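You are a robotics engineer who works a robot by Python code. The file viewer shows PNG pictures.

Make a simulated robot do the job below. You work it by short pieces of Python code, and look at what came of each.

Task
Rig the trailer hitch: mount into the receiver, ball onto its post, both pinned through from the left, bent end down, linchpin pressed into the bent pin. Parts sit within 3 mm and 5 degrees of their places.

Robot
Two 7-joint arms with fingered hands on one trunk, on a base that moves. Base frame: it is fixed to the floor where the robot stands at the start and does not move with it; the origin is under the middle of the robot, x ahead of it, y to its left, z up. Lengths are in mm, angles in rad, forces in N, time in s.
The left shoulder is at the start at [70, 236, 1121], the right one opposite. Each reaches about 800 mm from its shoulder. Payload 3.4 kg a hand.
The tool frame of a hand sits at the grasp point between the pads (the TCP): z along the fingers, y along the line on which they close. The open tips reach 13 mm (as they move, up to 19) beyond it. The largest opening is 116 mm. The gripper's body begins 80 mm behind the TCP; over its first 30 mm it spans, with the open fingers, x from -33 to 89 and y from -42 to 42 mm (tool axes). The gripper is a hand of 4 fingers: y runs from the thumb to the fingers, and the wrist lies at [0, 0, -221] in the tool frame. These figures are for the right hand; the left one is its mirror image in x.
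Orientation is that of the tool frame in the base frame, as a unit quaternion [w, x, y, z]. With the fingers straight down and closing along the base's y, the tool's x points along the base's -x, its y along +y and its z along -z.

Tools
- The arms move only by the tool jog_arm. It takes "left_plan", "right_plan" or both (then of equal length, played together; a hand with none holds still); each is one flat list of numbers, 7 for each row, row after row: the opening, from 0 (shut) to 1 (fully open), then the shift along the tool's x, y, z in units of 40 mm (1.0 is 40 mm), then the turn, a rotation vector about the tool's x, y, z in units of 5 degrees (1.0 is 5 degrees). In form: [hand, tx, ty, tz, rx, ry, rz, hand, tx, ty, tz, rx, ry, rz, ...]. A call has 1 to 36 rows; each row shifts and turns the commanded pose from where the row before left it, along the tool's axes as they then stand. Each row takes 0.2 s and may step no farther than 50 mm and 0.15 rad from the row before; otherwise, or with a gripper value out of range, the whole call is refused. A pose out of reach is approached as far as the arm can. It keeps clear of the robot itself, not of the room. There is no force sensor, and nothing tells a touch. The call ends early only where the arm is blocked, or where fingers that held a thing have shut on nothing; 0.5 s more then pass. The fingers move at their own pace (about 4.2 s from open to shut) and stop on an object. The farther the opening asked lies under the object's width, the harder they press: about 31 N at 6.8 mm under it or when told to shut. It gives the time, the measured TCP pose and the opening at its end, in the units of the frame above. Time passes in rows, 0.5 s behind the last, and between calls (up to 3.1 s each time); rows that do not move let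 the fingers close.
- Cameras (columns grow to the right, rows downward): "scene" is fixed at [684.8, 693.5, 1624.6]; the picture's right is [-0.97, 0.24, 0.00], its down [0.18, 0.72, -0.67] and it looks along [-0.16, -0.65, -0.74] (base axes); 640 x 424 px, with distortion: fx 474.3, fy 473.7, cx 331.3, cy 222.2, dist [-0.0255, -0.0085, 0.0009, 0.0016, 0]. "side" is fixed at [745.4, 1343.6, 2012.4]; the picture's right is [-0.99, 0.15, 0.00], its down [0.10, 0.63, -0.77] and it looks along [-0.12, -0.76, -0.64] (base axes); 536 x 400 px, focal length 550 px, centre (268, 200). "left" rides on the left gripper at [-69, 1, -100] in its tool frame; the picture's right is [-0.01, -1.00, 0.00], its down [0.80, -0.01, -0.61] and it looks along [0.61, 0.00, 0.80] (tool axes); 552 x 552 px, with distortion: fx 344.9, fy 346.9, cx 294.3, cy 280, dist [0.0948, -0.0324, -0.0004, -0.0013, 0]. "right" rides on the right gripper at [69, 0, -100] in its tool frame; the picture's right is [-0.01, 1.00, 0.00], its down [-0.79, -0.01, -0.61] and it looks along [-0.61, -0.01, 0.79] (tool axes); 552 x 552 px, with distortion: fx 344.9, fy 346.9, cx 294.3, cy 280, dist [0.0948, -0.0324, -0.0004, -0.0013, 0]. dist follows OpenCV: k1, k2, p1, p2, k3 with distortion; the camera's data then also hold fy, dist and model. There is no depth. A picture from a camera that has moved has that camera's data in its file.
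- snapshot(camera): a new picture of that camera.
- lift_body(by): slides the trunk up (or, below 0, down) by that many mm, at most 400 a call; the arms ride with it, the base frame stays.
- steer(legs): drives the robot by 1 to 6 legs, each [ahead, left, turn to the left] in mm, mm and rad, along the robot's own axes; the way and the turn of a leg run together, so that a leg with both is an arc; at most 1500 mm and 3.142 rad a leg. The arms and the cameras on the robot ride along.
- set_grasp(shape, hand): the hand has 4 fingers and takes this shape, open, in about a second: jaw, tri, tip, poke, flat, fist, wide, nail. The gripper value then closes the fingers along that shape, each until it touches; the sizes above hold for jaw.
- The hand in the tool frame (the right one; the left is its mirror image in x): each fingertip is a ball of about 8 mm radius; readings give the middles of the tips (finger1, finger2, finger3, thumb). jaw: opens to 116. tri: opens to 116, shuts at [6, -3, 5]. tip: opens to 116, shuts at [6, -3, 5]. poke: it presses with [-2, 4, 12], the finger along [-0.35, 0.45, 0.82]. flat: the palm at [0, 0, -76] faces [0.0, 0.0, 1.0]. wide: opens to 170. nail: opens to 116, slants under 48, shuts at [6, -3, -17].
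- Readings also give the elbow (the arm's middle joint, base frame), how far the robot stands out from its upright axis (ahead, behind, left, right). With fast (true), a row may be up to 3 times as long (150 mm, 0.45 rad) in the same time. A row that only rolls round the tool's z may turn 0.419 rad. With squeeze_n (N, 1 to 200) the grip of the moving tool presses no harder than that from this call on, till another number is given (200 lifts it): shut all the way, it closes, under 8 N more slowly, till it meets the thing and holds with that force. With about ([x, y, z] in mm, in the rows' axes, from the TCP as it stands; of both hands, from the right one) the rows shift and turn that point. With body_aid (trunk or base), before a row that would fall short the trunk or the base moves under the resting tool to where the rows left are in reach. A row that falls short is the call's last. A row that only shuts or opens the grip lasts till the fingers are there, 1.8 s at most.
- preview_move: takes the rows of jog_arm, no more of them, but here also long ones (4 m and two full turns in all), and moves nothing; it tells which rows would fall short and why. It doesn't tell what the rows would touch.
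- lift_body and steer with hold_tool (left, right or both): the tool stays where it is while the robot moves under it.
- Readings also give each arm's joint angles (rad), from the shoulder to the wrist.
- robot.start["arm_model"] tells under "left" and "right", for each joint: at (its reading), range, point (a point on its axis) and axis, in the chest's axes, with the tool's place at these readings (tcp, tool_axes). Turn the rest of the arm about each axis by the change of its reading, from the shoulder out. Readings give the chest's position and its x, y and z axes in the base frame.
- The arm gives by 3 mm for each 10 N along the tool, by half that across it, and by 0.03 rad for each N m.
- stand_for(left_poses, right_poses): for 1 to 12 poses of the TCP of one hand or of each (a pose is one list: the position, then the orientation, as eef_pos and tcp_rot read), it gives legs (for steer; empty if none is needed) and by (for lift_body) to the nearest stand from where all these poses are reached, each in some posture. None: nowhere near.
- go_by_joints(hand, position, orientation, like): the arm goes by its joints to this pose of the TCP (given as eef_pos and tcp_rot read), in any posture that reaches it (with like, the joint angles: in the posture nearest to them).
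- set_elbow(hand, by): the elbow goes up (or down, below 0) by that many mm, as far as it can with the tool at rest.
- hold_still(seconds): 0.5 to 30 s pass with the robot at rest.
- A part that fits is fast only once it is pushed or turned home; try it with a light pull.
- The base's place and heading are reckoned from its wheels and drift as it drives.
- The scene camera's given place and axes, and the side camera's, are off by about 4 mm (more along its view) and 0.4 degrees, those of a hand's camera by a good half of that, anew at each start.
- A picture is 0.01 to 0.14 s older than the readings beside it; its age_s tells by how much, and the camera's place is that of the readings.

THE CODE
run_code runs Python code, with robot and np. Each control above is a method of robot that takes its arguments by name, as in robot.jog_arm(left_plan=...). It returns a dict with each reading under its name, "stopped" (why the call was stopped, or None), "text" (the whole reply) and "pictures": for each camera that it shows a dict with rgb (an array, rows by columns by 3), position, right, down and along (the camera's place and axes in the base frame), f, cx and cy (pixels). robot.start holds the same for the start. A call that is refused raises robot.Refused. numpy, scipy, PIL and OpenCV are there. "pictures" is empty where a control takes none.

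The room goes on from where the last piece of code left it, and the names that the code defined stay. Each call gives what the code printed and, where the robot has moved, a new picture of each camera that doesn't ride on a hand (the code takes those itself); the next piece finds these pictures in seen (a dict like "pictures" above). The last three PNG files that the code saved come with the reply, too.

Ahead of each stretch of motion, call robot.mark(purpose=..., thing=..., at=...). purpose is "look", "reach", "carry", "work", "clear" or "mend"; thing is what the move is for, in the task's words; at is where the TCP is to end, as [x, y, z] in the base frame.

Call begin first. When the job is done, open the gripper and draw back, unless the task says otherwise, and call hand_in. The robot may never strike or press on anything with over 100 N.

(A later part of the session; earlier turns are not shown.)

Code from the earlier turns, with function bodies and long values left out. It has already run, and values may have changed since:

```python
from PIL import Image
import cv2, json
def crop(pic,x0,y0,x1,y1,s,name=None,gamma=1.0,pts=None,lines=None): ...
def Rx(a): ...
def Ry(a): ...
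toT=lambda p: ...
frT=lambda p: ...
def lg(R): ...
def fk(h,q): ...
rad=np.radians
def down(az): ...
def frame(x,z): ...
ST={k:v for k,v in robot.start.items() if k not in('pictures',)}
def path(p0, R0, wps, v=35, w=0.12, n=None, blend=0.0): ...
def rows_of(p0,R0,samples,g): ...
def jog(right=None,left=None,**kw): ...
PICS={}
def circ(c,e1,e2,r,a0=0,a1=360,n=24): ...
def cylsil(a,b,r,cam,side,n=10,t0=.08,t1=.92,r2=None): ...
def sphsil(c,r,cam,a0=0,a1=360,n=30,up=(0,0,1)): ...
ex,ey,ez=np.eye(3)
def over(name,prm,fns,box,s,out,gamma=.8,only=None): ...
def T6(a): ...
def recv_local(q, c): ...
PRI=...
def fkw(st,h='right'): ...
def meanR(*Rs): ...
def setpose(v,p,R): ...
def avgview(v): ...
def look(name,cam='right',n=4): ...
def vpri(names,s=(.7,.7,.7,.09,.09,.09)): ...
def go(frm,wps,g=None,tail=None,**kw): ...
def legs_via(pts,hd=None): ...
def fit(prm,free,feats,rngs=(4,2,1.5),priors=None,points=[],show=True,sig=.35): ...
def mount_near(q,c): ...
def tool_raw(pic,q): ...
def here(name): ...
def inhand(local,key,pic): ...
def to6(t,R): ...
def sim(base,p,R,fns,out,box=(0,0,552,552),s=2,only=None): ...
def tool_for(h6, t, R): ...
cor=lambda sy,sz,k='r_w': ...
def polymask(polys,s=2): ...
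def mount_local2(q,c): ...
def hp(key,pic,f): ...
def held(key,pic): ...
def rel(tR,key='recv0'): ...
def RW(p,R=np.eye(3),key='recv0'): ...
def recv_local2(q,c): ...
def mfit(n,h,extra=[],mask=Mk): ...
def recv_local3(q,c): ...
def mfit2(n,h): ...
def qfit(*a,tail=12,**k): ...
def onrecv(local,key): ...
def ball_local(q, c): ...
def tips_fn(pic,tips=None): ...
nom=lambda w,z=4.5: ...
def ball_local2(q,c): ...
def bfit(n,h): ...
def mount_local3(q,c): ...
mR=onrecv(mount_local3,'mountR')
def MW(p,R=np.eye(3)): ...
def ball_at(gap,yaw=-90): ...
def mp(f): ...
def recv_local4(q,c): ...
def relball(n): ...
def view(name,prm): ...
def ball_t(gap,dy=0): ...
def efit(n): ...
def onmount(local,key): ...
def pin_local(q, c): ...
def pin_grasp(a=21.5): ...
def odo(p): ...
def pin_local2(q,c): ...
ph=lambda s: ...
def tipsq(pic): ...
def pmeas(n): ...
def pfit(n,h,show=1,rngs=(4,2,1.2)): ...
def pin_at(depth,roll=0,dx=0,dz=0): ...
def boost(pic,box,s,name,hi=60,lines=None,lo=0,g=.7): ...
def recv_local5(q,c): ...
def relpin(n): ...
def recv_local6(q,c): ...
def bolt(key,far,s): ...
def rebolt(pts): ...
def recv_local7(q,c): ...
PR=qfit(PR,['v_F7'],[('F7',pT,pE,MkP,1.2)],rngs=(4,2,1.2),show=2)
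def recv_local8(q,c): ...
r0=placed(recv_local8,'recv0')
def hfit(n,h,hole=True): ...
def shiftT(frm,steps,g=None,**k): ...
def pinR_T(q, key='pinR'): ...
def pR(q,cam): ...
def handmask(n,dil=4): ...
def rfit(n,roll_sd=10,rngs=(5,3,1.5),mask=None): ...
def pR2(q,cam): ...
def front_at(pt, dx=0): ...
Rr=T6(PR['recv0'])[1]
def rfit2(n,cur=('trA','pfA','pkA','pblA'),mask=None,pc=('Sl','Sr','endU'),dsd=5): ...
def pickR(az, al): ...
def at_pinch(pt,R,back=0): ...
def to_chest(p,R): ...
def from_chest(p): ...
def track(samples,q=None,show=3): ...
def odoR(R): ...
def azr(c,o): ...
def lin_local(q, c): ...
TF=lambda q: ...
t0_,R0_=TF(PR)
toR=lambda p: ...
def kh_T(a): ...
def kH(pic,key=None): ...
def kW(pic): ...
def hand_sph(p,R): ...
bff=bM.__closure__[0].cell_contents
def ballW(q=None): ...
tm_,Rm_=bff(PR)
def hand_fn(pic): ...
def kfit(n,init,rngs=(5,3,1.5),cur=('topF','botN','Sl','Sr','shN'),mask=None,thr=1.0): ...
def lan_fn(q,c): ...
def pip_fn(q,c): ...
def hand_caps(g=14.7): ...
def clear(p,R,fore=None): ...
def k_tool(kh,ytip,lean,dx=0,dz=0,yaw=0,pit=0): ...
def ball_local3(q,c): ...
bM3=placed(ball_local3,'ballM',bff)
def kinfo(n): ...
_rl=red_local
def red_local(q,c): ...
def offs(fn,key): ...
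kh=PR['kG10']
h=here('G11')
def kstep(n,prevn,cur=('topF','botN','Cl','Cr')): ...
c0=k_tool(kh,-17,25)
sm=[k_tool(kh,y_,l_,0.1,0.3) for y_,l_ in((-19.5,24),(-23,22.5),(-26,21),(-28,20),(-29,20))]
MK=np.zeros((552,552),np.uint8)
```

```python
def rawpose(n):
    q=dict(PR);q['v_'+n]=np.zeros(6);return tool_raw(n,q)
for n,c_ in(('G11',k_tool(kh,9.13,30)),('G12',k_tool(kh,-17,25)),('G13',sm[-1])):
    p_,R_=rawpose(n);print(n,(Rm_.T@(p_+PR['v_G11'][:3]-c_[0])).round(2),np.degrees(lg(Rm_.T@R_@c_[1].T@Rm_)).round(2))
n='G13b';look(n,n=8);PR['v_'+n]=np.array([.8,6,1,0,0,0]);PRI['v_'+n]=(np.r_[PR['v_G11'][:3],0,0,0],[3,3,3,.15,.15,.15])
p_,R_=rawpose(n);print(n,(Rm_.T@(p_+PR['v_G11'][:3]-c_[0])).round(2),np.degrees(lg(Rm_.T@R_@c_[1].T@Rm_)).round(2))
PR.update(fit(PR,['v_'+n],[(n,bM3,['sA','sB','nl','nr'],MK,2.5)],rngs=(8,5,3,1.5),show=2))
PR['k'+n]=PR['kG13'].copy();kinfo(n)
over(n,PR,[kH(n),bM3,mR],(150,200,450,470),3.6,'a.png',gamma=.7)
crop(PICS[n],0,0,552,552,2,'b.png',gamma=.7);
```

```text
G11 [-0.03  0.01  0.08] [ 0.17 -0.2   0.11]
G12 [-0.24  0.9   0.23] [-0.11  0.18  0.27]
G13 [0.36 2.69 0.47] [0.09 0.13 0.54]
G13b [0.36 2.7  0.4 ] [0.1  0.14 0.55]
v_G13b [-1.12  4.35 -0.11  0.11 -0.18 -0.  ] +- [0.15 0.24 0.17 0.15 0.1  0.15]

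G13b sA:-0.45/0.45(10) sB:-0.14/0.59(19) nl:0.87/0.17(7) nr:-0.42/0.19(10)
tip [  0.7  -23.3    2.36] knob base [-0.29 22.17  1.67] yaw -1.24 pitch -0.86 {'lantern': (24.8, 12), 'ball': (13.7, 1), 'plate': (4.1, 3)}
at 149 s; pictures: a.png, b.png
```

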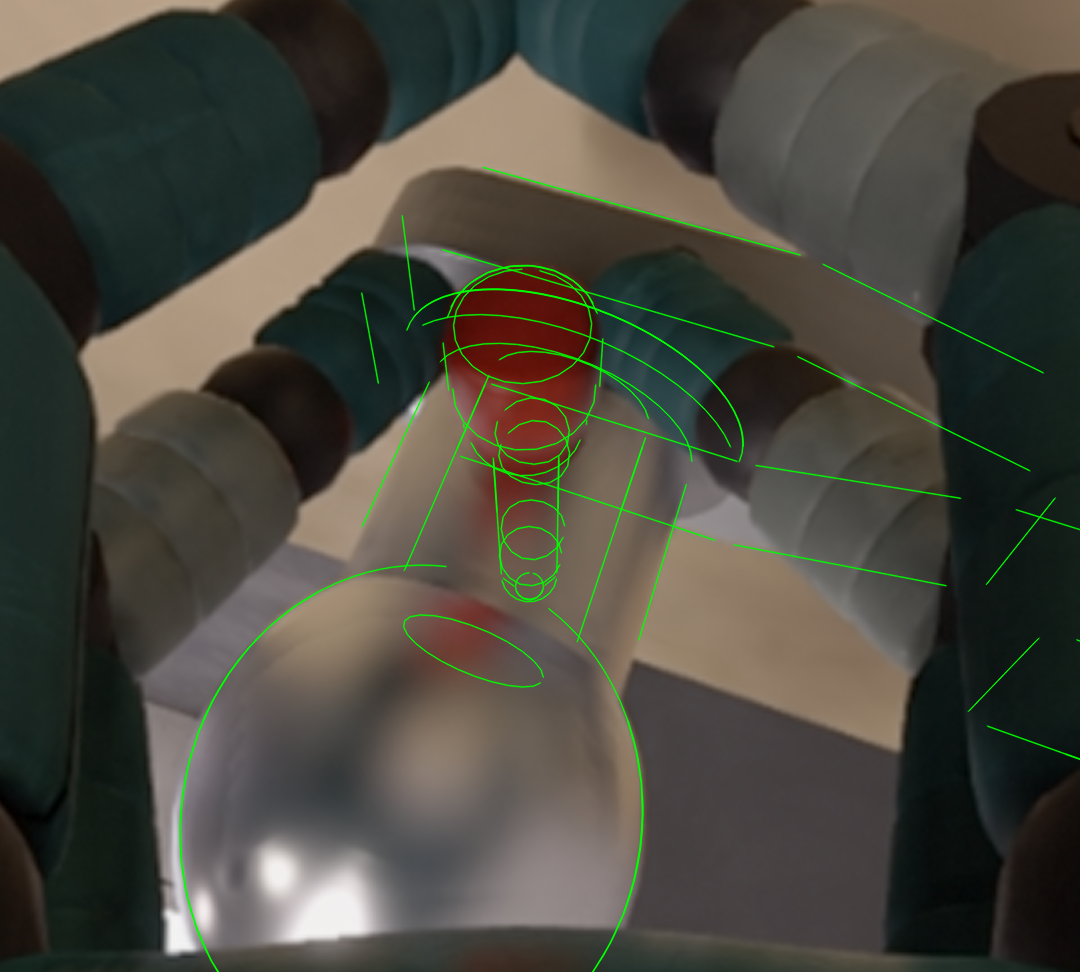

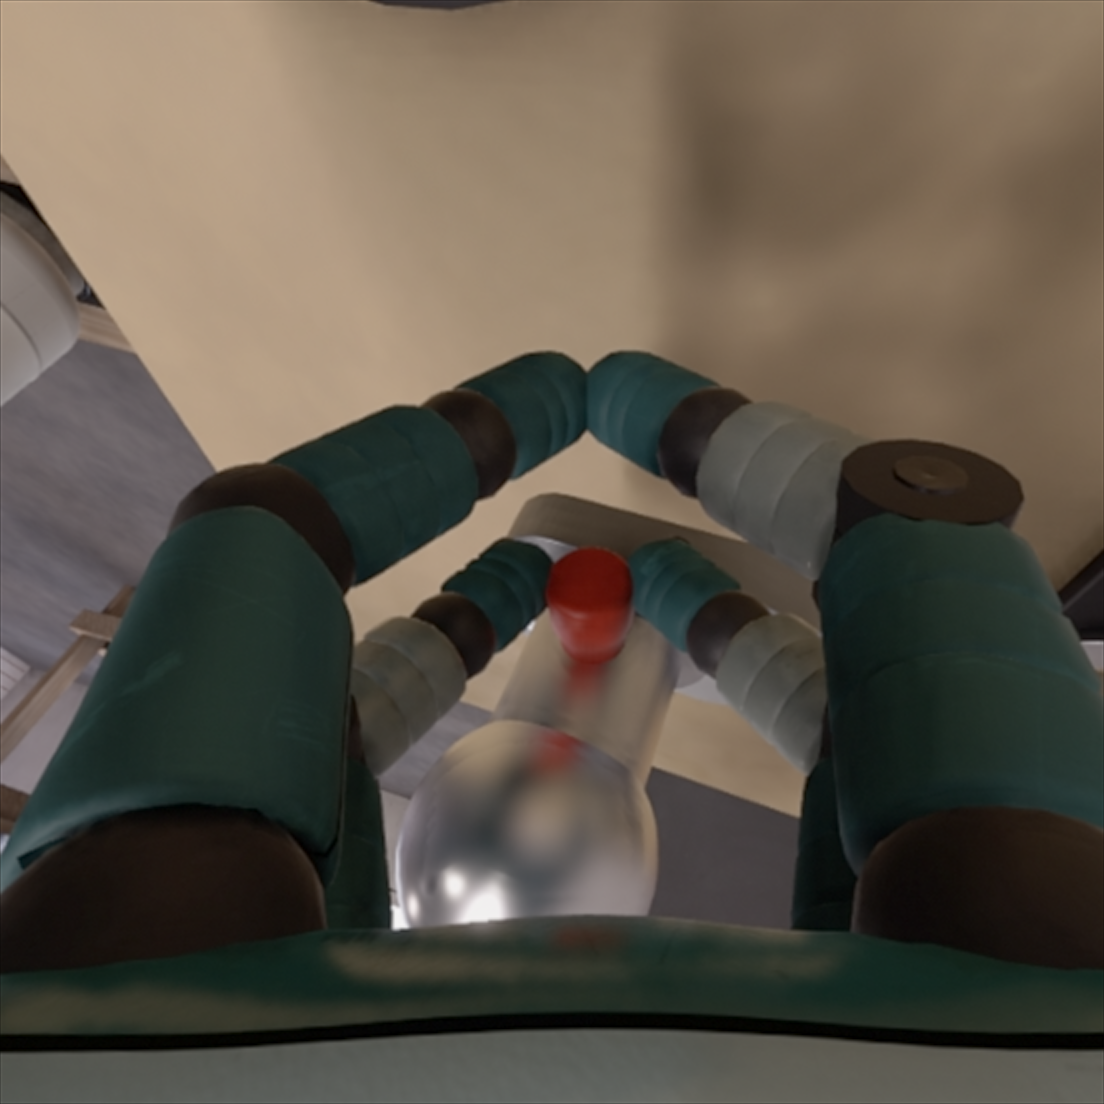

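```python
def kM(q,cam):
    t,R=bff(q);tb,Rb=T6(q['ballM']);t,R=t+R@tb,R@Rb
    Rk=R@frame([0,0,1],[-1,0,0]);o=t+R@[-q['redM'][0],q['redM'][1],q['b_hz']+q['redM'][2]]
    C=red_local(q,Rk.T@(cam-o));c=Rk.T@(cam-o)
    for k,n in((1,'l'),(-1,'r')): C['E'+n]=cylsil([0,0,-38],[0,0,-41.5],q['k_sr'],c,k,4,0,1)
    return {k:v@Rk.T+o for k,v in C.items()}
PR['redM']=np.array([18.6,0,-.3])
print(toT(kM(PR,np.array([800,0,1000.]))['top'].mean(0)))
ims=[]
for p_,az,ln in (([-75,62,880],88,10),([-60,35,900],88,5),([-40,-10,905],88,0),([-25,-50,905],88,0)):
    R_=Rr@Ry(rad(ln))@down(az);print(clear(frT(p_),R_))
    ims.append(sim('G4',frT(p_),R_,[kM,bM3],None,s=1,only=['sph','nl','nr','Kl','Kr','top','botN','tip','El','Er']))
Image.fromarray(np.vstack([np.hstack(ims[:2]),np.hstack(ims[2:])])).save('a.png')
```

```text
[-120.8   39.4  843.2]
{'lantern': (60.5, 12), 'ball': (15.9, 1), 'plate': (18.3, 3)}
{'lantern': (75.7, 12), 'ball': (15.6, 0), 'plate': (31.8, 3)}
{'lantern': (108.5, 12), 'ball': (33.9, 1), 'plate': (38.0, 6)}
{'lantern': (145.7, 12), 'ball': (49.3, 7), 'plate': (38.2, 6)}
at 149 s; pictures: a.png
```

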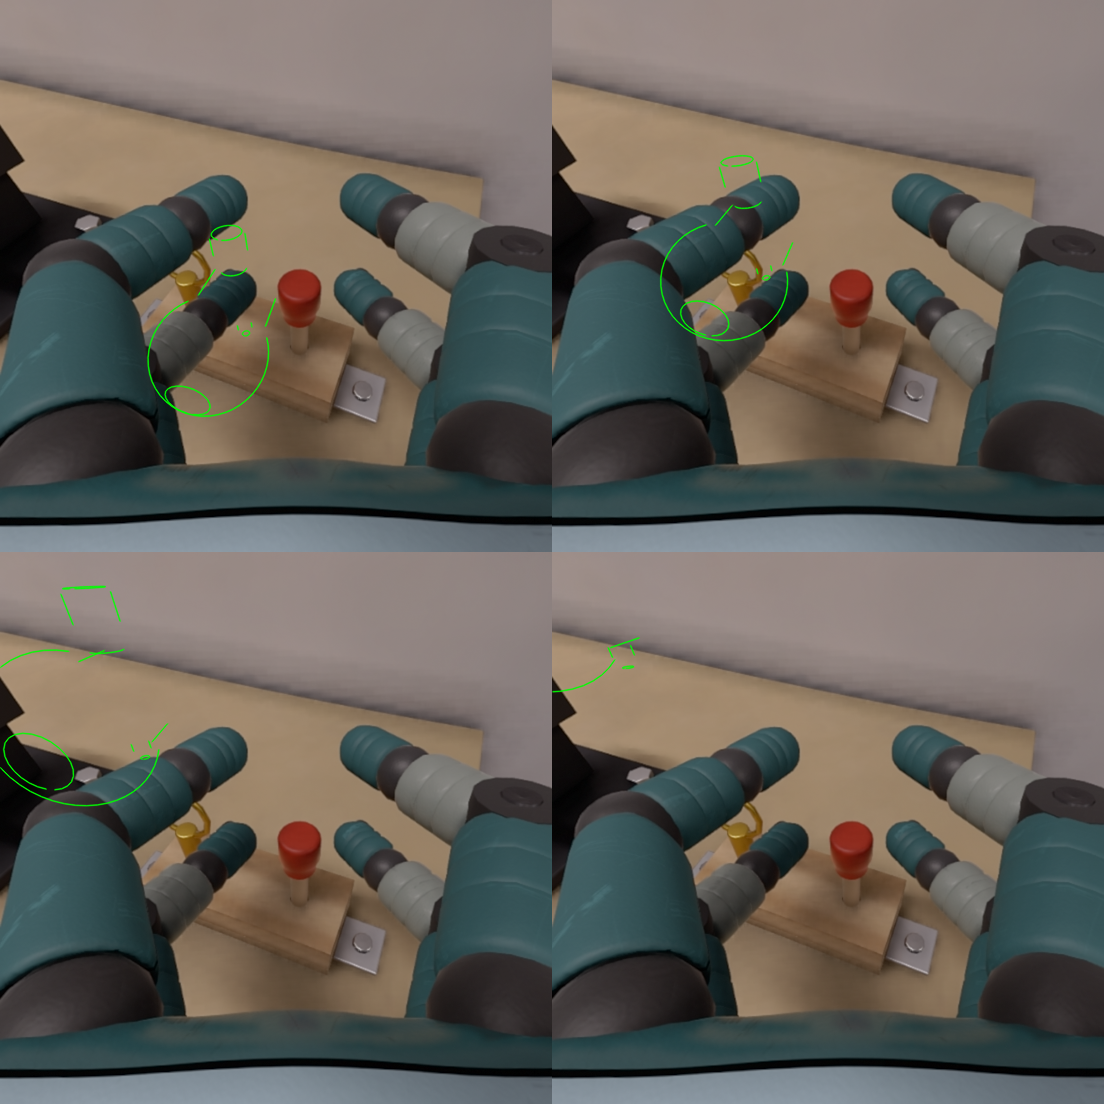

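```python
c0=k_tool(kh,-29,20,0.1,0.3)
w0=(c0[0]+Rr@[0,1.5,0.3],c0[1]);w1=(c0[0]+Rr@[9,14,24],c0[1]);w2=(frT([-80,62,892]),Rr@Ry(rad(10))@Rx(rad(-8))@down(90));w3=(frT([-42,8,908]),Rr@Ry(rad(2))@down(90))
sm=path(*w0,[w1,w2,w3],v=22,w=.1,blend=.6)
for s_ in sm: print(toT(s_[0]),clear(*s_))
robot.mark(purpose='clear',thing='ball pin',at=odo(w3[0]))
jog(np.vstack([[0.24,0,0,0,0,0,0],rows_of(*c0,[w0]+sm,0.24)]))
n='H1';look(n,n=8);vpri([n],s=(1.5,1.5,1.5,.09,.09,.09));look('SH1','scene',n=8)
over(n,PR,[kM,bM3,r0,mR],(0,0,552,400),2,'a.png',gamma=.7)
a=over('SH1',PR,[kM,bM3],(212,152,256,206),12,None,gamma=.7,only=['sph','nl','nr','Kl','Kr','top','botN']);b=crop(PICS['SH1'],212,152,256,206,12,gamma=.7)
Image.fromarray(np.hstack([a,b])).save('b.png')
```

```text
[-119.2   55.5  847.4] {'lantern': (29.4, 12), 'ball': (10.7, 1), 'plate': (9.3, 3)}
[-113.9   61.7  859.9] {'lantern': (33.4, 15), 'ball': (11.7, 0), 'plate': (23.2, 3)}
[-103.2   64.   872.8] {'lantern': (33.5, 12), 'ball': (10.8, 0), 'plate': (32.9, 4)}
[-90.3  62.9 883.5] {'lantern': (39.5, 12), 'ball': (12.3, 0), 'plate': (36.6, 4)}
[-77.8  57.3 892.4] {'lantern': (50.2, 12), 'ball': (14.3, 0), 'plate': (33.0, 3)}
[-66.2  42.4 897.8] {'lantern': (63.5, 12), 'ball': (14.1, 0), 'plate': (30.7, 3)}
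[-54.7  26.  902.7] {'lantern': (78.9, 12), 'ball': (20.2, 0), 'plate': (35.4, 3)}
[-46.   13.7 906.3] {'lantern': (91.4, 12), 'ball': (27.3, 1), 'plate': (38.9, 3)}
[-42.   8. 908.] {'lantern': (97.4, 12), 'ball': (31.4, 1), 'plate': (40.5, 3)}
stopped: None | t 152.6 R [798.8, -171.9, 906.2] [-0.009, 0.649, 0.76, -0.015] w 27.5 q [1.67, 0.703, -1.669, 1.663, -1.47, 1.548, -2.016] elb [689.0, -453.4, 1142.1] base [282.5, -179.7, 0.329] chest [286.4, -177.1, 1119.0]
at 153 s; pictures: scene, side, a.png, b.png
```

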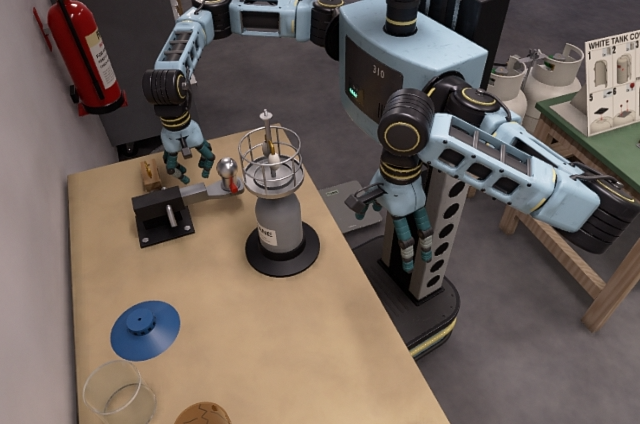

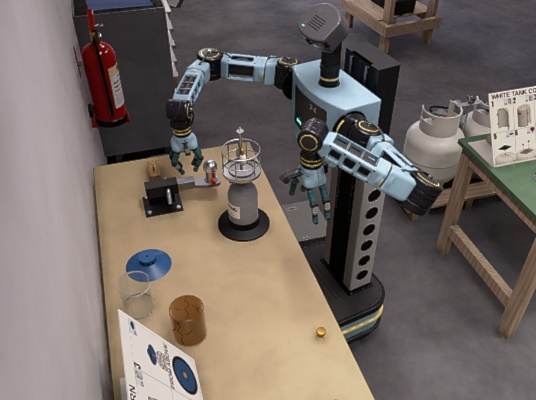

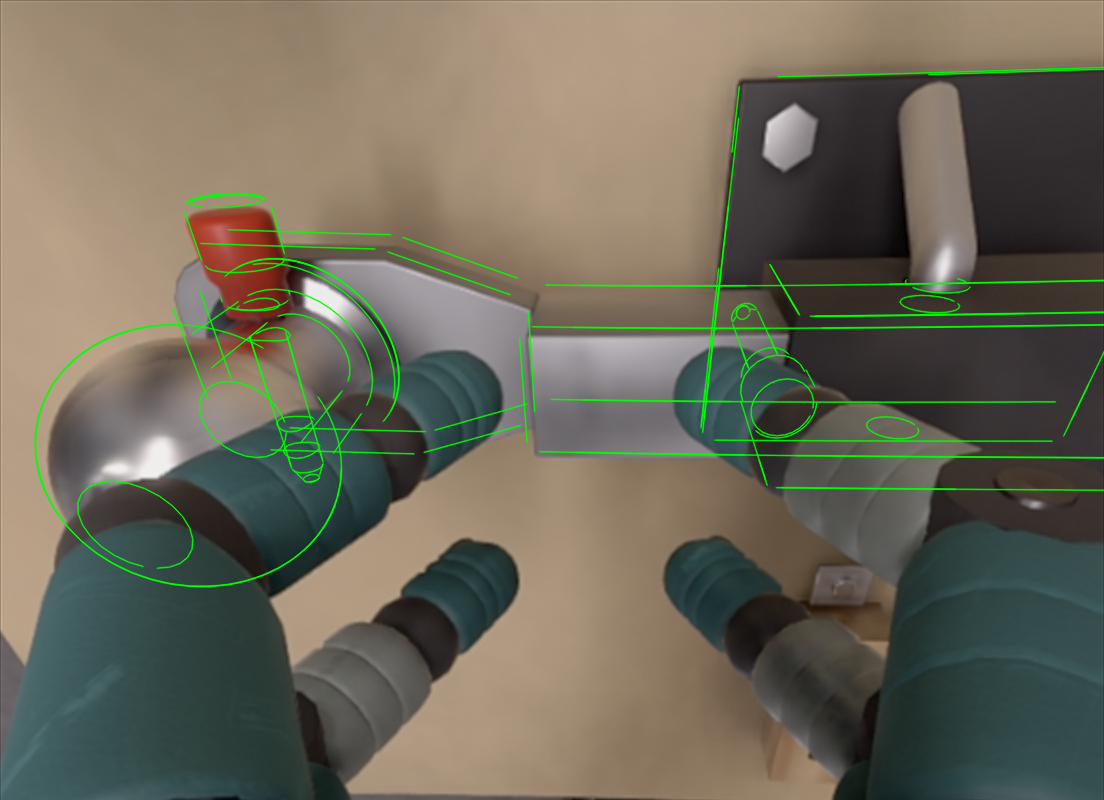

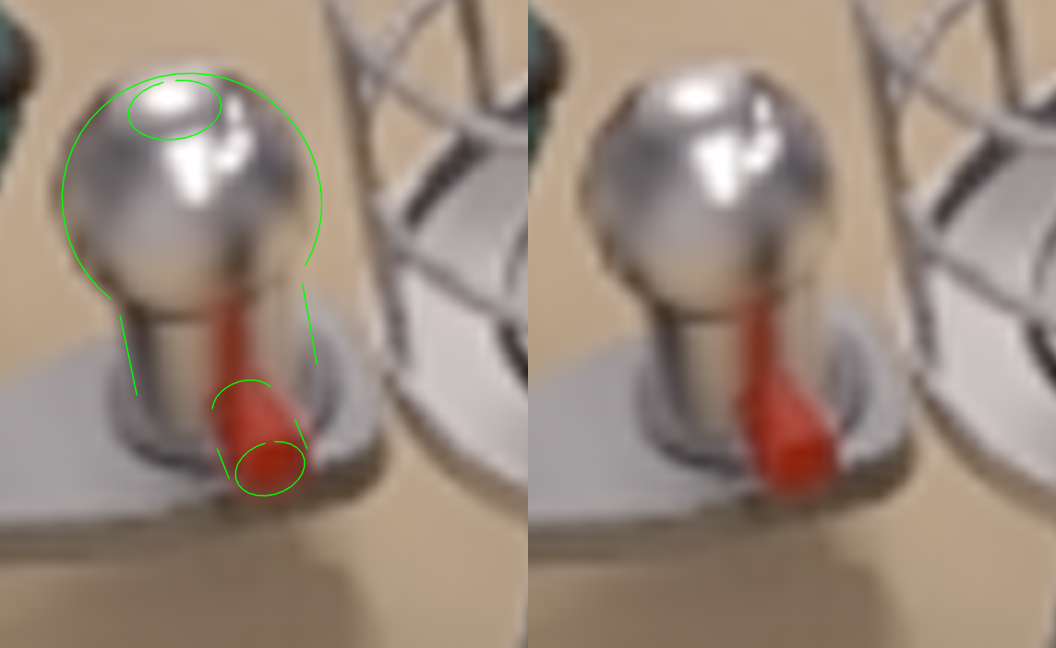

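```python
n='H1'
print(list(mR(PR,view(n,PR)['position']).keys()),{k:round(float(PR[k]),2) for k in PR if k.startswith('m_')})
MH=np.zeros((552,552),np.uint8);cv2.fillPoly(MH,[np.array([(0,0),(552,0),(552,222),(490,220),(400,190),(365,170),(335,185),(335,215),(380,245),(330,262),(260,262),(205,250),(255,212),(250,180),(225,172),(185,194),(130,208),(75,236),(35,245),(0,300)])],1)
def mextra(q,cam):
    t,R=T6(q['mountR']);t0,R0=T6(q['recv0']);t,R=t0+R0@t,R0@R;return t,R
PR.update(fit(PR,['v_'+n],[(n,r0,['tlA','pfA','pblA','ft','fvA'],MH,1.0)],rngs=(3,2,1.2),show=2))
c_=mR(PR,view(n,PR)['position'])
for k,v in c_.items(): print(k,toT(v[0]).round(),toT(v[-1]).round())
crop(PICS[n],10,85,210,265,5.5,'a.png',gamma=.7);
```

```text
['tl', 'bl', 'tfl', 'evl', 'holel', 'pll', 'psl', 'phl', 'tr', 'br', 'tfr', 'evr', 'holer', 'plr', 'psr', 'phr', 'et', 'eb', 'st', 'sb', 'pb', 'pt', 'pe', 'bfl', 'tpl', 'tpbl', 'tol', 'bol', 'plbl', 'psbl', 'tpr', 'tpbr', 'tor', 'bor', 'plbr', 'psbr', 'peb'] {'m_w': 31.44, 'm_h': 31.41, 'm_L': 155.16, 'm_hx': 59.71, 'm_hr': 6.35, 'm_pt': 13.83, 'm_px': 214.56, 'm_pw': 55.35, 'm_ph': 36.2, 'm_pr': 11.39, 'm_ptr': 8.97, 'm_phz': 14.27, 'm_phr': 4.36, 'm_pe': 29.41, 'm_pw2': 53.75, 'm_tx': 189.46, 'm_w0': 31.93}
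Traceback (most recent call last):
  File "code145", line 6, in <module>
    PR.update(fit(PR,['v_'+n],[(n,r0,['tlA','pfA','pblA','ft','fvA'],MH,1.0)],rngs=(3,2,1.2),show=2))
              ~~~^^^^^^^^^^^^^^^^^^^^^^^^^^^^^^^^^^^^^^^^^^^^^^^^^^^^^^^^^^^^^^^^^^^^^^^^^^^^^^^^^^^
  File "code24", line 18, in fit
    v=view(nm,q);cv=fn(q,v['position']);m=[measure(v,cv[bare(c)],rng,thr=f[4] if len(f)>4 else 3,pol=pol(c)) for c in cs]
                                                     ~~^^^^^^^^^
KeyError: 'ft'
at 153 s; pictures: none, as the robot has not moved
```

```python
red_base=_rl;_rl=recv_local
def red_local(q,c):
    C=red_base(q,c);a=azr(c,[0,0,0]);C['topA']=circ([0,0,q['k_h']-.4],ex,ey,q['k_r']-.4,a+100,a+260,10);C['tipC']=circ([0,0,-q['k_L']],ex,ey,q['k_tr'],a-25,a+25,3);return C
n='H1'
PR.update(fit(PR,['v_'+n],[(n,r0,['tlA','pfA','pblA','ft','fvA'],MH,1.0)],rngs=(3,2,1.2),show=2))
c_=mR(PR,view(n,PR)['position'])
for k,v in c_.items(): print(k,toT(v[0]).round(),toT(v[-1]).round(),end=' | ')
crop(PICS[n],10,85,210,265,5.5,'a.png',gamma=.7);
```

```text
v_H1 [ 0.23 -0.14  0.39  0.22 -0.34  0.01] +- [0.2  0.21 0.5  0.07 0.06 0.05]

H1 tlA:-0.04/0.25(20) pfA:-0.17/0.26(29) pblA:-0.04/0.09(24) ft:-0.23/0.00(1) fvA:-0.16/0.33(18)
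tl [ 81.  17. 849.] [-49.  16. 847.] | bl [ 82.  17. 818.] [-48.  16. 816.] | tfl [ 86.  17. 849.] [  6.  17. 848.] | evl [ 94.  17. 847.] [ 94.  17. 820.] | holel [ 41.  17. 833.] [ 40.  17. 831.] | pll [-97.  27. 829.] [-138.   27.  828.] | psl [-127.   10.  831.] [-127.   10.  859.] | phl [-125.   11.  843.] [-125.   11.  841.] | tr [ 81. -14. 849.] [-49. -15. 847.] | br [ 82. -15. 818.] [-48. -15. 816.] | tfr [ 86. -14. 849.] [  6. -15. 848.] | evr [ 94. -14. 847.] [ 94. -15. 820.] | holer [ 41. -15. 833.] [ 40. -15. 831.] | plr [-137.  -26.  828.] [-96. -26. 829.] | psr [-112.   -7.  831.] [-113.   -7.  859.] | phr [-116.  -10.  843.] [-117.  -10.  841.] | et [ 94. -12. 849.] [ 94.  14. 849.] | eb [ 94. -12. 818.] [ 94.  14. 818.] | st [-61. -12. 847.] [-61.  14. 847.] | sb [-61. -13. 830.] [-61.  14. 829.] | pb [-111.   -5.  829.] [-124.   11.  828.] | pt [-112.    1.  865.] [-112.   -2.  865.] | pe [-150.  -11.  828.] [-150.   12.  828.] | bfl [ 89.  17. 818.] [ 30.  17. 817.] | tpl [-65.  18. 829.] [-94.  27. 829.] | tpbl [-65.  18. 815.] [-94.  27. 815.] | tol [ -6.  17. 848.] [-58.  16. 847.] | bol [ -6.  16. 816.] [-58.  16. 816.] | plbl [-96.  27. 815.] [-137.   27.  814.] | psbl [-127.   10.  830.] [-127.   10.  841.] | tpr [-94. -26. 829.] [-65. -17. 830.] | tpbr [-93. -26. 815.] [-65. -17. 816.] | tor [-58. -15. 847.] [ -6. -15. 848.] | bor [-58. -15. 816.] [ -6. -15. 816.] | plbr [-137.  -26.  815.] [-96. -26. 815.] | psbr [-112.   -7.  830.] [-112.   -7.  842.] | peb [-150.  -12.  814.] [-150.   12.  814.] |
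at 153 s; pictures: a.png
```

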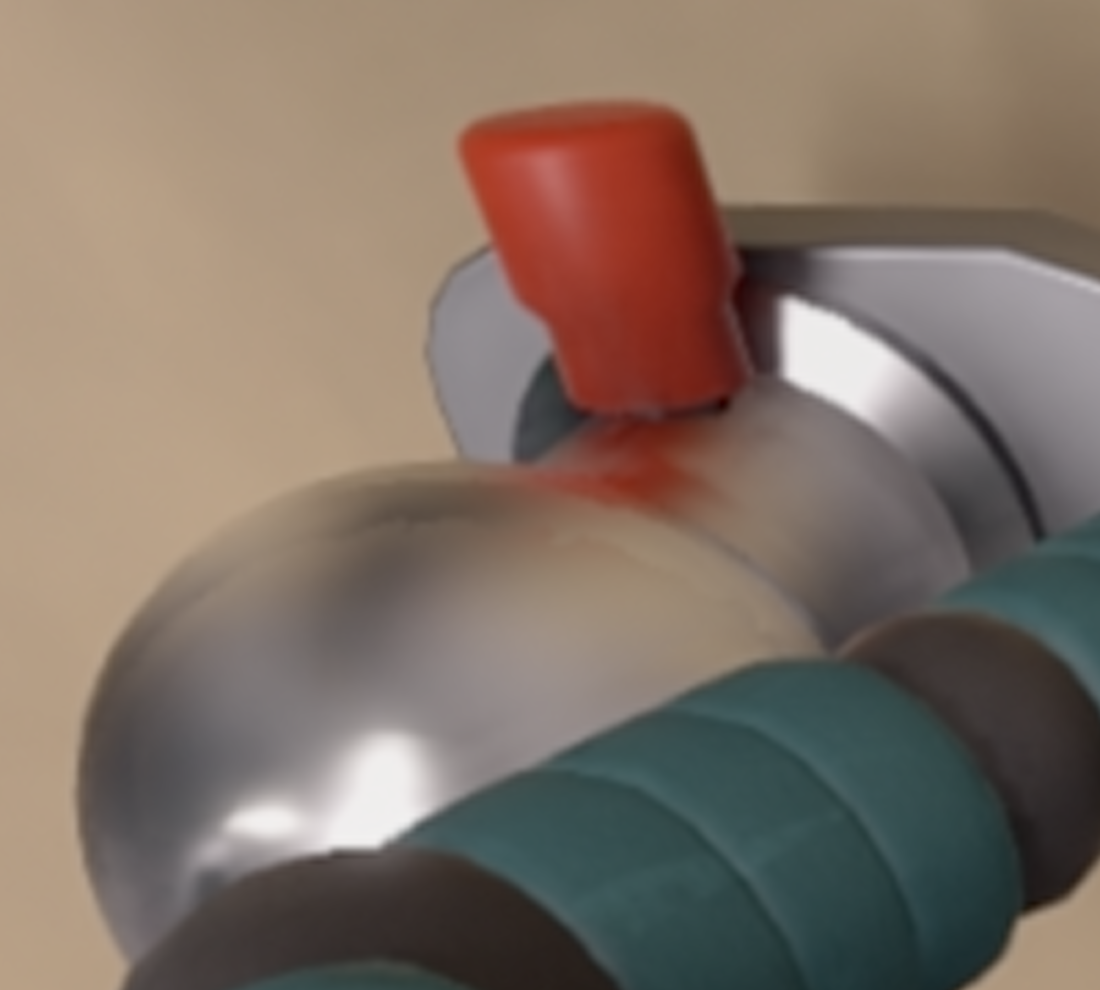

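```python
mount_old=PR['mountR'].copy()
PR['mountR']=np.array([94.5,1.0,0.67,-.2,-.85,1.2]);PRI['mountR']=(np.array([94.5,.7,.67,0,-.85,1]),[.5,.5,.2,.6,.15,1])
PRI['redM']=(np.array([18.6,0,-.3]),[3,.5,.4]);PRI['ballM']=(np.array([0,0,0,0,0,-90.]),[.4,.4,.1,.3,.3,2])
MB=MH.copy();MB[160:180,92:200]=0
PR['pinR']=np.array([71.5,89.5,.3,0,.3,-.3]);PRI['pinR']=(PR['pinR'].copy(),[3,3,.4,.3,.4,.15])
fe=[(n,r0,['tlA','pfA','pblA','fvA'],MH,1.0),(n,mR,['pll','plbl','tpl','tpbl','tol','bol','tor'],MH,1.5),(n,bM3,['sph','fbA'],MB,1.5),(n,kM,['Kl','Kr','topF','botN'],None,1.5),(n,lambda q,c:pR2(q,c),['Sl','Sr','endU'],None,1.5)]
PR.update(fit(PR,['v_'+n,'mountR','ballM','redM','pinR'],fe,rngs=(4,2.5,1.5),show=2))
over(n,PR,[kM,bM3,r0,mR,pR2],(0,20,552,280),2.2,'a.png',gamma=.7,only=['tlA','pfA','pblA','fvA','pll','plbl','tpl','tpbl','tol','bol','tor','sph','fbA','Kl','Kr','topF','botN','endU'])
print('post',toR(bff(PR)[0]))
# the same in the fixed camera: before and after
for s_ in('SG6','SH1'):
    Q_=dict(PR);Q_['mountR']=np.array([94.5,.8,.67,-.2,-.85,.7]);Q_=fit(Q_,['mountR'],[(s_,mR,['plbl','tpbl','bol','tpr','tor'],None,2)],rngs=(2,1.5,1),show=1);print(s_,toR(bff(Q_)[0]))
```

```text
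v_H1 [ 0.01  0.13  1.1   0.12 -0.38  0.02] +- [0.16 0.15 0.32 0.05 0.06 0.05]
mountR [95.25  0.29  0.49  0.2  -1.    0.85] +- [0.15 0.16 0.19 0.13 0.12 0.07]
ballM [ -1.3   -0.32   0.    -0.55  -0.69 -89.23] +- [0.18 0.1  0.1  0.2  0.17 0.42]
redM [19.46  0.71 -0.1 ] +- [0.11 0.29 0.3 ]
pinR [69.88 87.86  0.31 -0.04  0.77 -0.21] +- [0.22 0.37 0.38 0.3  0.14 0.15]

H1 tlA:-0.08/0.26(20) pfA:-0.19/0.24(29) pblA:-0.03/0.10(24) fvA:-0.20/0.38(19)
H1 pll:-0.15/0.32(8) plbl:0.12/0.12(10) tpl:-0.13/0.09(20) tpbl:0.00/0.10(20) tol:0.24/0.12(14) bol:-0.07/0.53(8) tor:0.20/0.23(11)
H1 sph:-0.25/0.51(14) fbA:0.27/0.64(13)
H1 Kl:-0.28/0.43(8) Kr:0.15/0.18(8) topF:-0.02/0.24(14) botN:-0.12/0.45(12)
H1 Sl:-0.22/0.12(14) Sr:0.19/0.07(14) endU:0.02/0.11(10)
post [-119.21895691   -2.88364603   -5.12328831]
mountR [94.42  0.61  0.69  0.26 -0.87  0.15] +- [0.44 0.44 0.19 0.47 0.15 0.23]

SG6 plbl:-0.04/0.40(8) tpbl:-0.02/0.22(16) bol:0.09/0.13(14) tpr:0.04/0.20(20) tor:-0.07/0.14(9)
SG6 [-120.07848983    0.03908271   -4.42615455]
mountR [94.45  0.81  0.64  0.52 -0.87  0.92] +- [0.43 0.42 0.19 0.44 0.15 0.21]

SH1 plbl:0.13/0.14(14) tpbl:-0.02/0.14(20) bol:0.08/0.13(14) tpr:0.04/0.09(20) tor:0.13/0.15(14)
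SH1 [-120.02809911   -2.63343624   -4.47406846]
at 153 s; pictures: a.png
```

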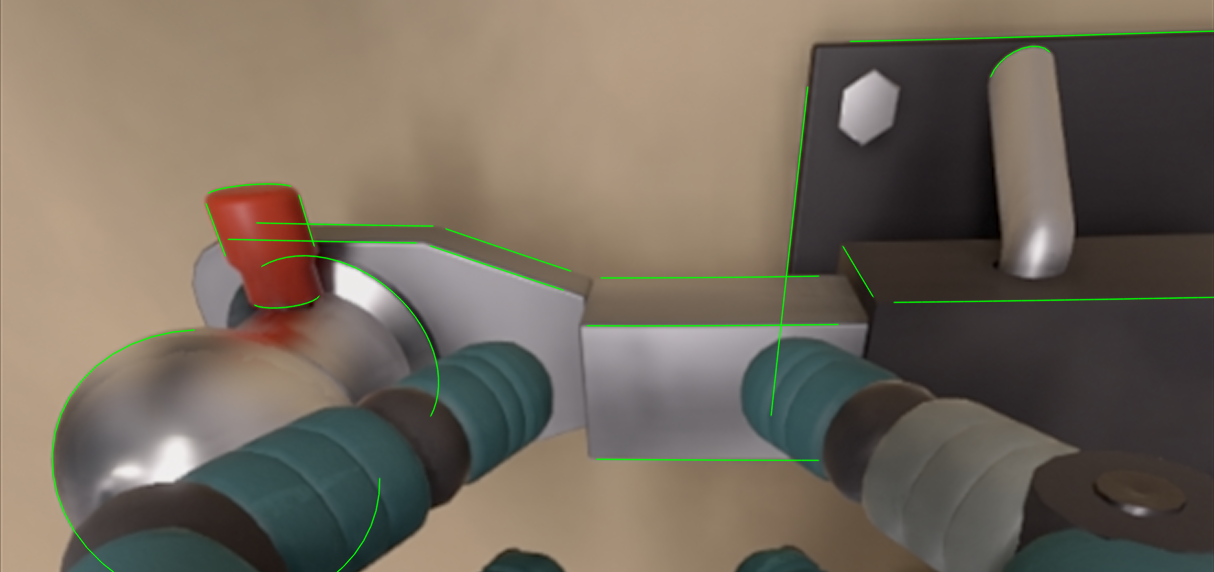

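```python
def pR3(q,cam):
    C=pR2(q,cam);t,R=pinR_T(q);C['bend']=sphsil(t,q['p_r'],cam);c=R.T@(cam-t);L=q['p_L']
    for k,nm in((1,'l'),(-1,'r')): C['E'+nm]=cylsil([L-24,0,0],[L-6,0,0],q['p_r'],c,k,14,0,1)@R.T+t
    return C
a=over('H1',PR,[pR3,r0],(430,30,510,160),7,None,gamma=.55,only=['Sl','Sr','end','bend','holel','Lol','Lor']);b=crop(PICS['H1'],430,30,510,160,7,gamma=.55)
Image.fromarray(np.hstack([a,b])).save('a.png')
for s_ in('SG6','SH1'):
    Q_=dict(PR);Q_['pinR']=np.array([71.5,89.5,.3,0,.3,-.3]);Q_=fit(Q_,['pinR'],[(s_,pR3,['Sl','Sr','endU'],None,2)],rngs=(2,1.5,1),show=1)
Q_=dict(PR);Q_['pinR']=np.array([71.5,89.5,.3,0,.3,-.3]);Q_=fit(Q_,['pinR','p_hr'],[('G1',pR3,['El','Er','hr'],None,2),('G2',pR3,['El','Er','hr'],None,2)],rngs=(2,1.5,1),show=1)
a=crop(PICS['SG6'],155,195,195,235,14,gamma=.6);b=crop(PICS['SH1'],155,195,195,235,14,gamma=.6)
Image.fromarray(np.hstack([a,b])).save('b.png')
```

```text
pinR [71.41 88.8   0.31 -0.01  0.51 -0.3 ] +- [0.41 0.81 0.4  0.3  0.3  0.15]

SG6 Sl:0.09/0.09(14) Sr:-0.23/0.27(12) endU:0.00/0.10(10)
pinR [70.92 89.47  0.3  -0.02  0.64 -0.3 ] +- [0.4  0.8  0.4  0.3  0.29 0.15]

SH1 Sl:0.06/0.11(14) Sr:-0.19/0.26(14) endU:-0.00/0.07(10)
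pinR [71.54 89.77  0.91 -0.3   0.38 -0.19] +- [0.06 0.62 0.17 0.19 0.19 0.14]
p_hr 2.57 +- [0.04]; 
G1 El:-0.02/0.09(14) Er:-0.16/0.23(14) hr:0.01/0.08(16)
G2 El:0.04/0.29(14) Er:0.13/0.06(14) hr:0.01/0.30(5)
at 153 s; pictures: a.png, b.png
```

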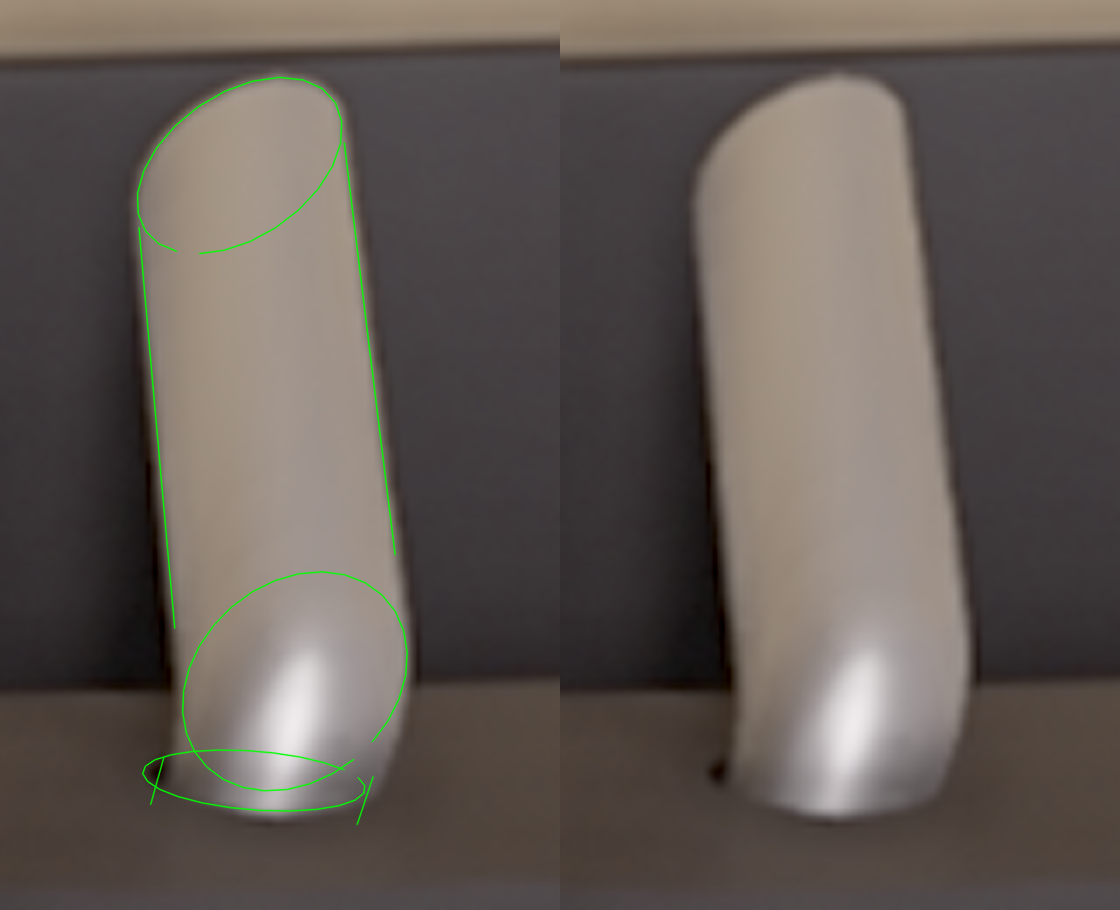

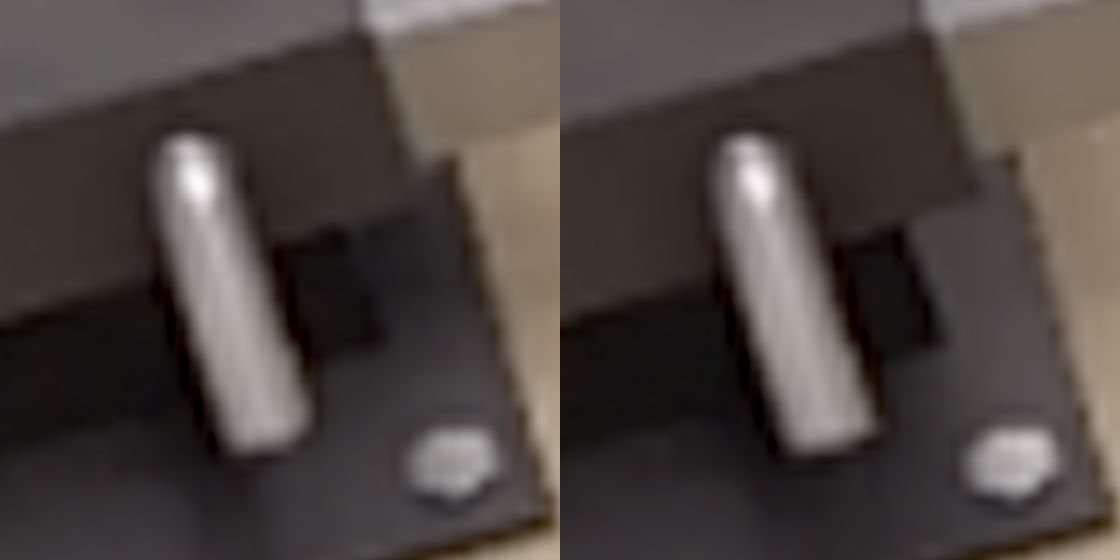

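```python
PR['ballM']=np.array([0,0,0,0,0,-90.]);PR['pinR']=Q_['pinR'].copy();PR['p_hr']=Q_['p_hr']
frR=lambda p:t0_+R0_@(np.array(p,float)-[0,0,t0_[2]])
h=rawpose('H1');h=(h[0]+[0.1,0,0.4],h[1])
Rn=Rr@Rx(rad(20))@down(90);print((Rr.T@Rn).round(2))
RP=np.array([19,0,4.7]);rear_at=lambda P_,R:(np.array(P_)-R@RP,R)
n1=rear_at(frR([-42,-38,890]),Rr@Rx(rad(13))@down(90));n2=rear_at(frR([-42,-33,841]),Rn);n3=rear_at(frR([-42,-27,841]),Rn)
sm=path(*h,[n1,n2,n3],v=24,w=.1,blend=.5)+[rear_at(frR([-42,y_,841]),Rn) for y_ in(-25,-23.3,-22)]
for s_ in sm: print(toT(s_[0]+s_[1]@RP),clear(*s_)['ball'])
robot.mark(purpose='mend',thing='mount',at=odo(sm[-1][0]))
jog(rows_of(*h,sm,0.125));cN=sm[-1]
n='H2';look(n,n=8);vpri([n],s=(1.,1.,1.,.09,.09,.09));look('SH2','scene',n=8)
over(n,PR,[kM,bM3,r0,mR,pR3],(0,0,552,400),2,'a.png',gamma=.7)
print((Rr.T@(rawpose(n)[0]-cN[0])).round(2),ST['right_fingertips'])
```

```text
[[ 0.    1.   -0.  ]
 [ 0.94 -0.    0.34]
 [ 0.34 -0.   -0.94]]
[-43.2  17.2 900.8] (31.1, 1)
[-43.    3.1 898. ] (30.3, 7)
[-42.8 -15.6 894.3] (30.5, 7)
[-42.6 -32.5 889.1] (35.3, 7)
[-42.5 -36.  874.4] (31.0, 7)
[-42.5 -34.1 855.8] (25.6, 7)
[-42.5 -31.3 843.3] (24.0, 7)
[-42.5 -26.6 841. ] (21.0, 7)
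[-42.5 -24.6 841. ] (19.6, 7)
[-42.5 -22.9 841. ] (18.5, 7)
[-42.5 -21.6 841. ] (17.6, 7)
stopped: None | t 155.3 R [806.3, -218.4, 840.1] [-0.132, 0.646, 0.743, 0.112] w 13.1 q [1.44, 1.063, -1.628, 1.799, -1.449, 1.145, -2.272] elb [647.0, -542.5, 1098.1] base [282.5, -179.8, 0.329] chest [286.5, -177.9, 1119.2]
[-0.67 -1.55  0.89] [[18.5, 17.0, 3.6], [-18.7, 14.3, 5.8], [-19.2, -14.7, 5.6], [18.3, -15.4, 4.9]]
at 155 s; pictures: scene, side, a.png
```

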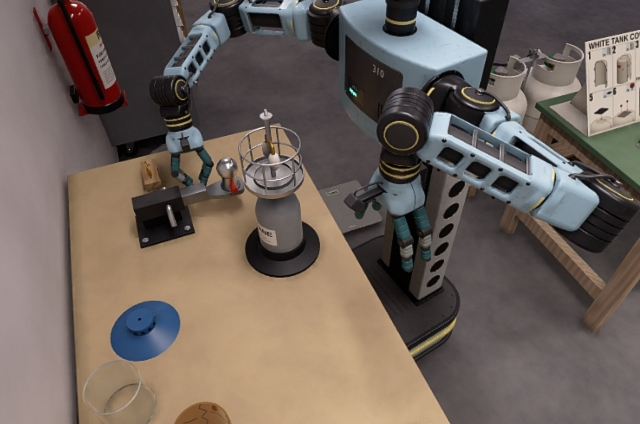

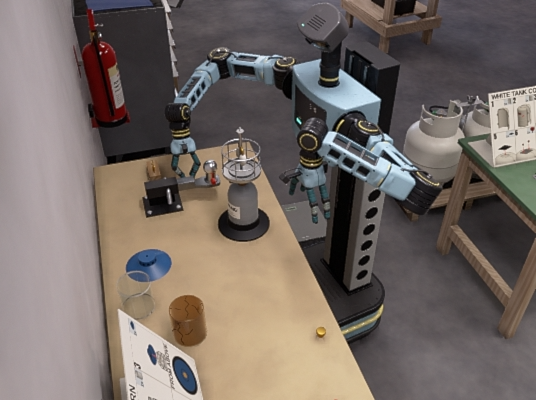

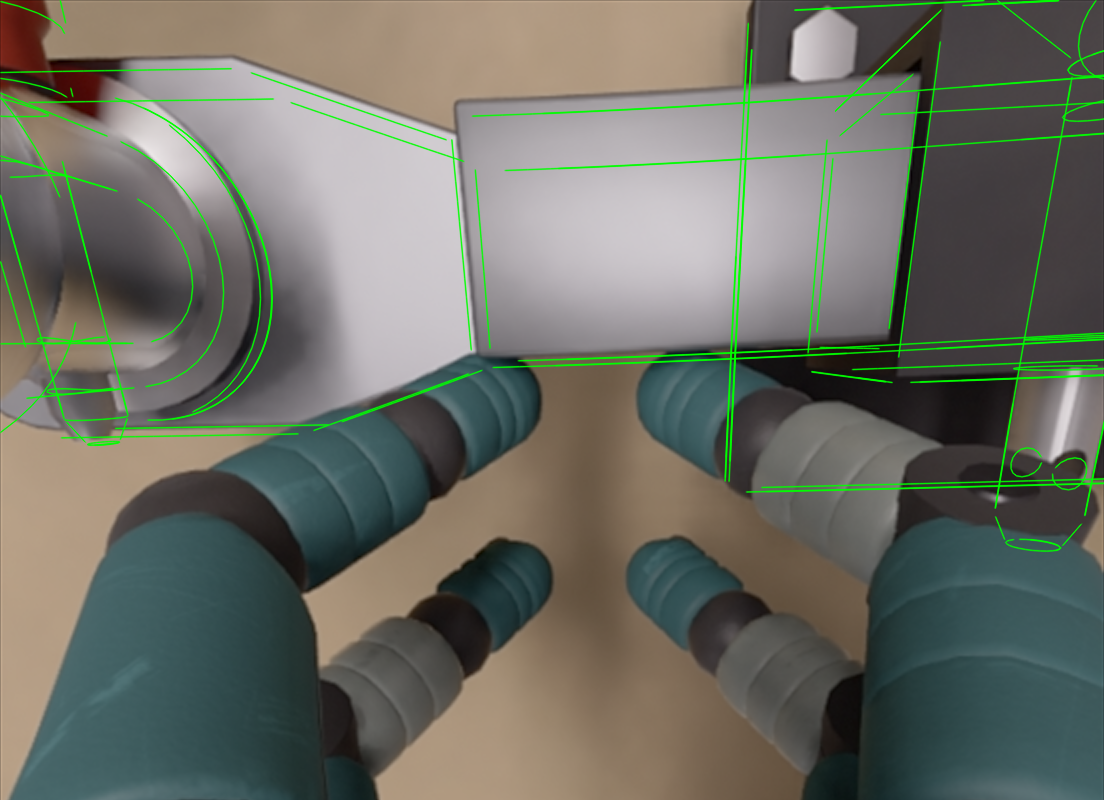

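```python
n='H2'
MH2=np.zeros((552,552),np.uint8);cv2.fillPoly(MH2,[np.array([(0,0),(552,0),(552,222),(480,220),(400,190),(365,182),(235,182),(190,195),(150,212),(75,230),(0,250)])],1)
Q_=dict(PR);Q_['mountR']=np.array([94.5,.8,.67,-.2,-.85,.4]);PRI['mountR']=(np.array([94.5,.5,.67,0,-.85,.4]),[.5,.5,.2,.6,.15,1])
Q_=fit(Q_,['mountR'],[('SH2',mR,['plbl','tpbl','bol','tpr'],None,2)],rngs=(2,1.5,1),show=1);print(toR(bff(Q_)[0]))
PR['mountR']=np.array([95,.6,.6,0,-.9,.3])
PR.update(fit(PR,['v_'+n,'mountR'],[(n,r0,['trA','ft','pfA'],MH2,1.0),(n,mR,['pll','tpl','tol','tor','st','plr'],MH2,1.5)],rngs=(4,2.5,1.5),show=2));print(toR(bff(PR)[0]))
over(n,PR,[r0,mR,pR3,kM],(0,0,552,280),2.2,'a.png',gamma=.7,only=['trA','ft','pfA','pll','tpl','tol','tor','st','plr','hr','El','Er','tip','it'])
```

```text
mountR [94.33  0.42  0.68  0.67 -0.84  0.73] +- [0.43 0.44 0.2  0.44 0.15 0.22]

SH2 plbl:0.15/0.16(14) tpbl:-0.02/0.14(20) bol:0.03/0.16(14) tpr:0.08/0.08(20)
[-120.15800576   -2.27475406   -4.34816324]
v_H2 [-0.07 -0.82  0.41  0.02  0.02 -0.06] +- [0.14 0.07 0.29 0.09 0.05 0.07]
mountR [95.67  1.28  0.75 -0.7  -0.67  0.94] +- [0.15 0.22 0.19 0.23 0.08 0.09]

H2 trA:0.01/0.27(9) ft:0.02/0.17(12) pfA:-0.21/0.75(18)
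H2 pll:0.65/0.85(9) tpl:none tol:-0.10/0.35(14) tor:0.10/0.71(11) st:-0.02/0.11(12) plr:-0.01/0.13(10)
[-118.8185985    -2.25721062   -3.64005273]
at 155 s; pictures: a.png
```

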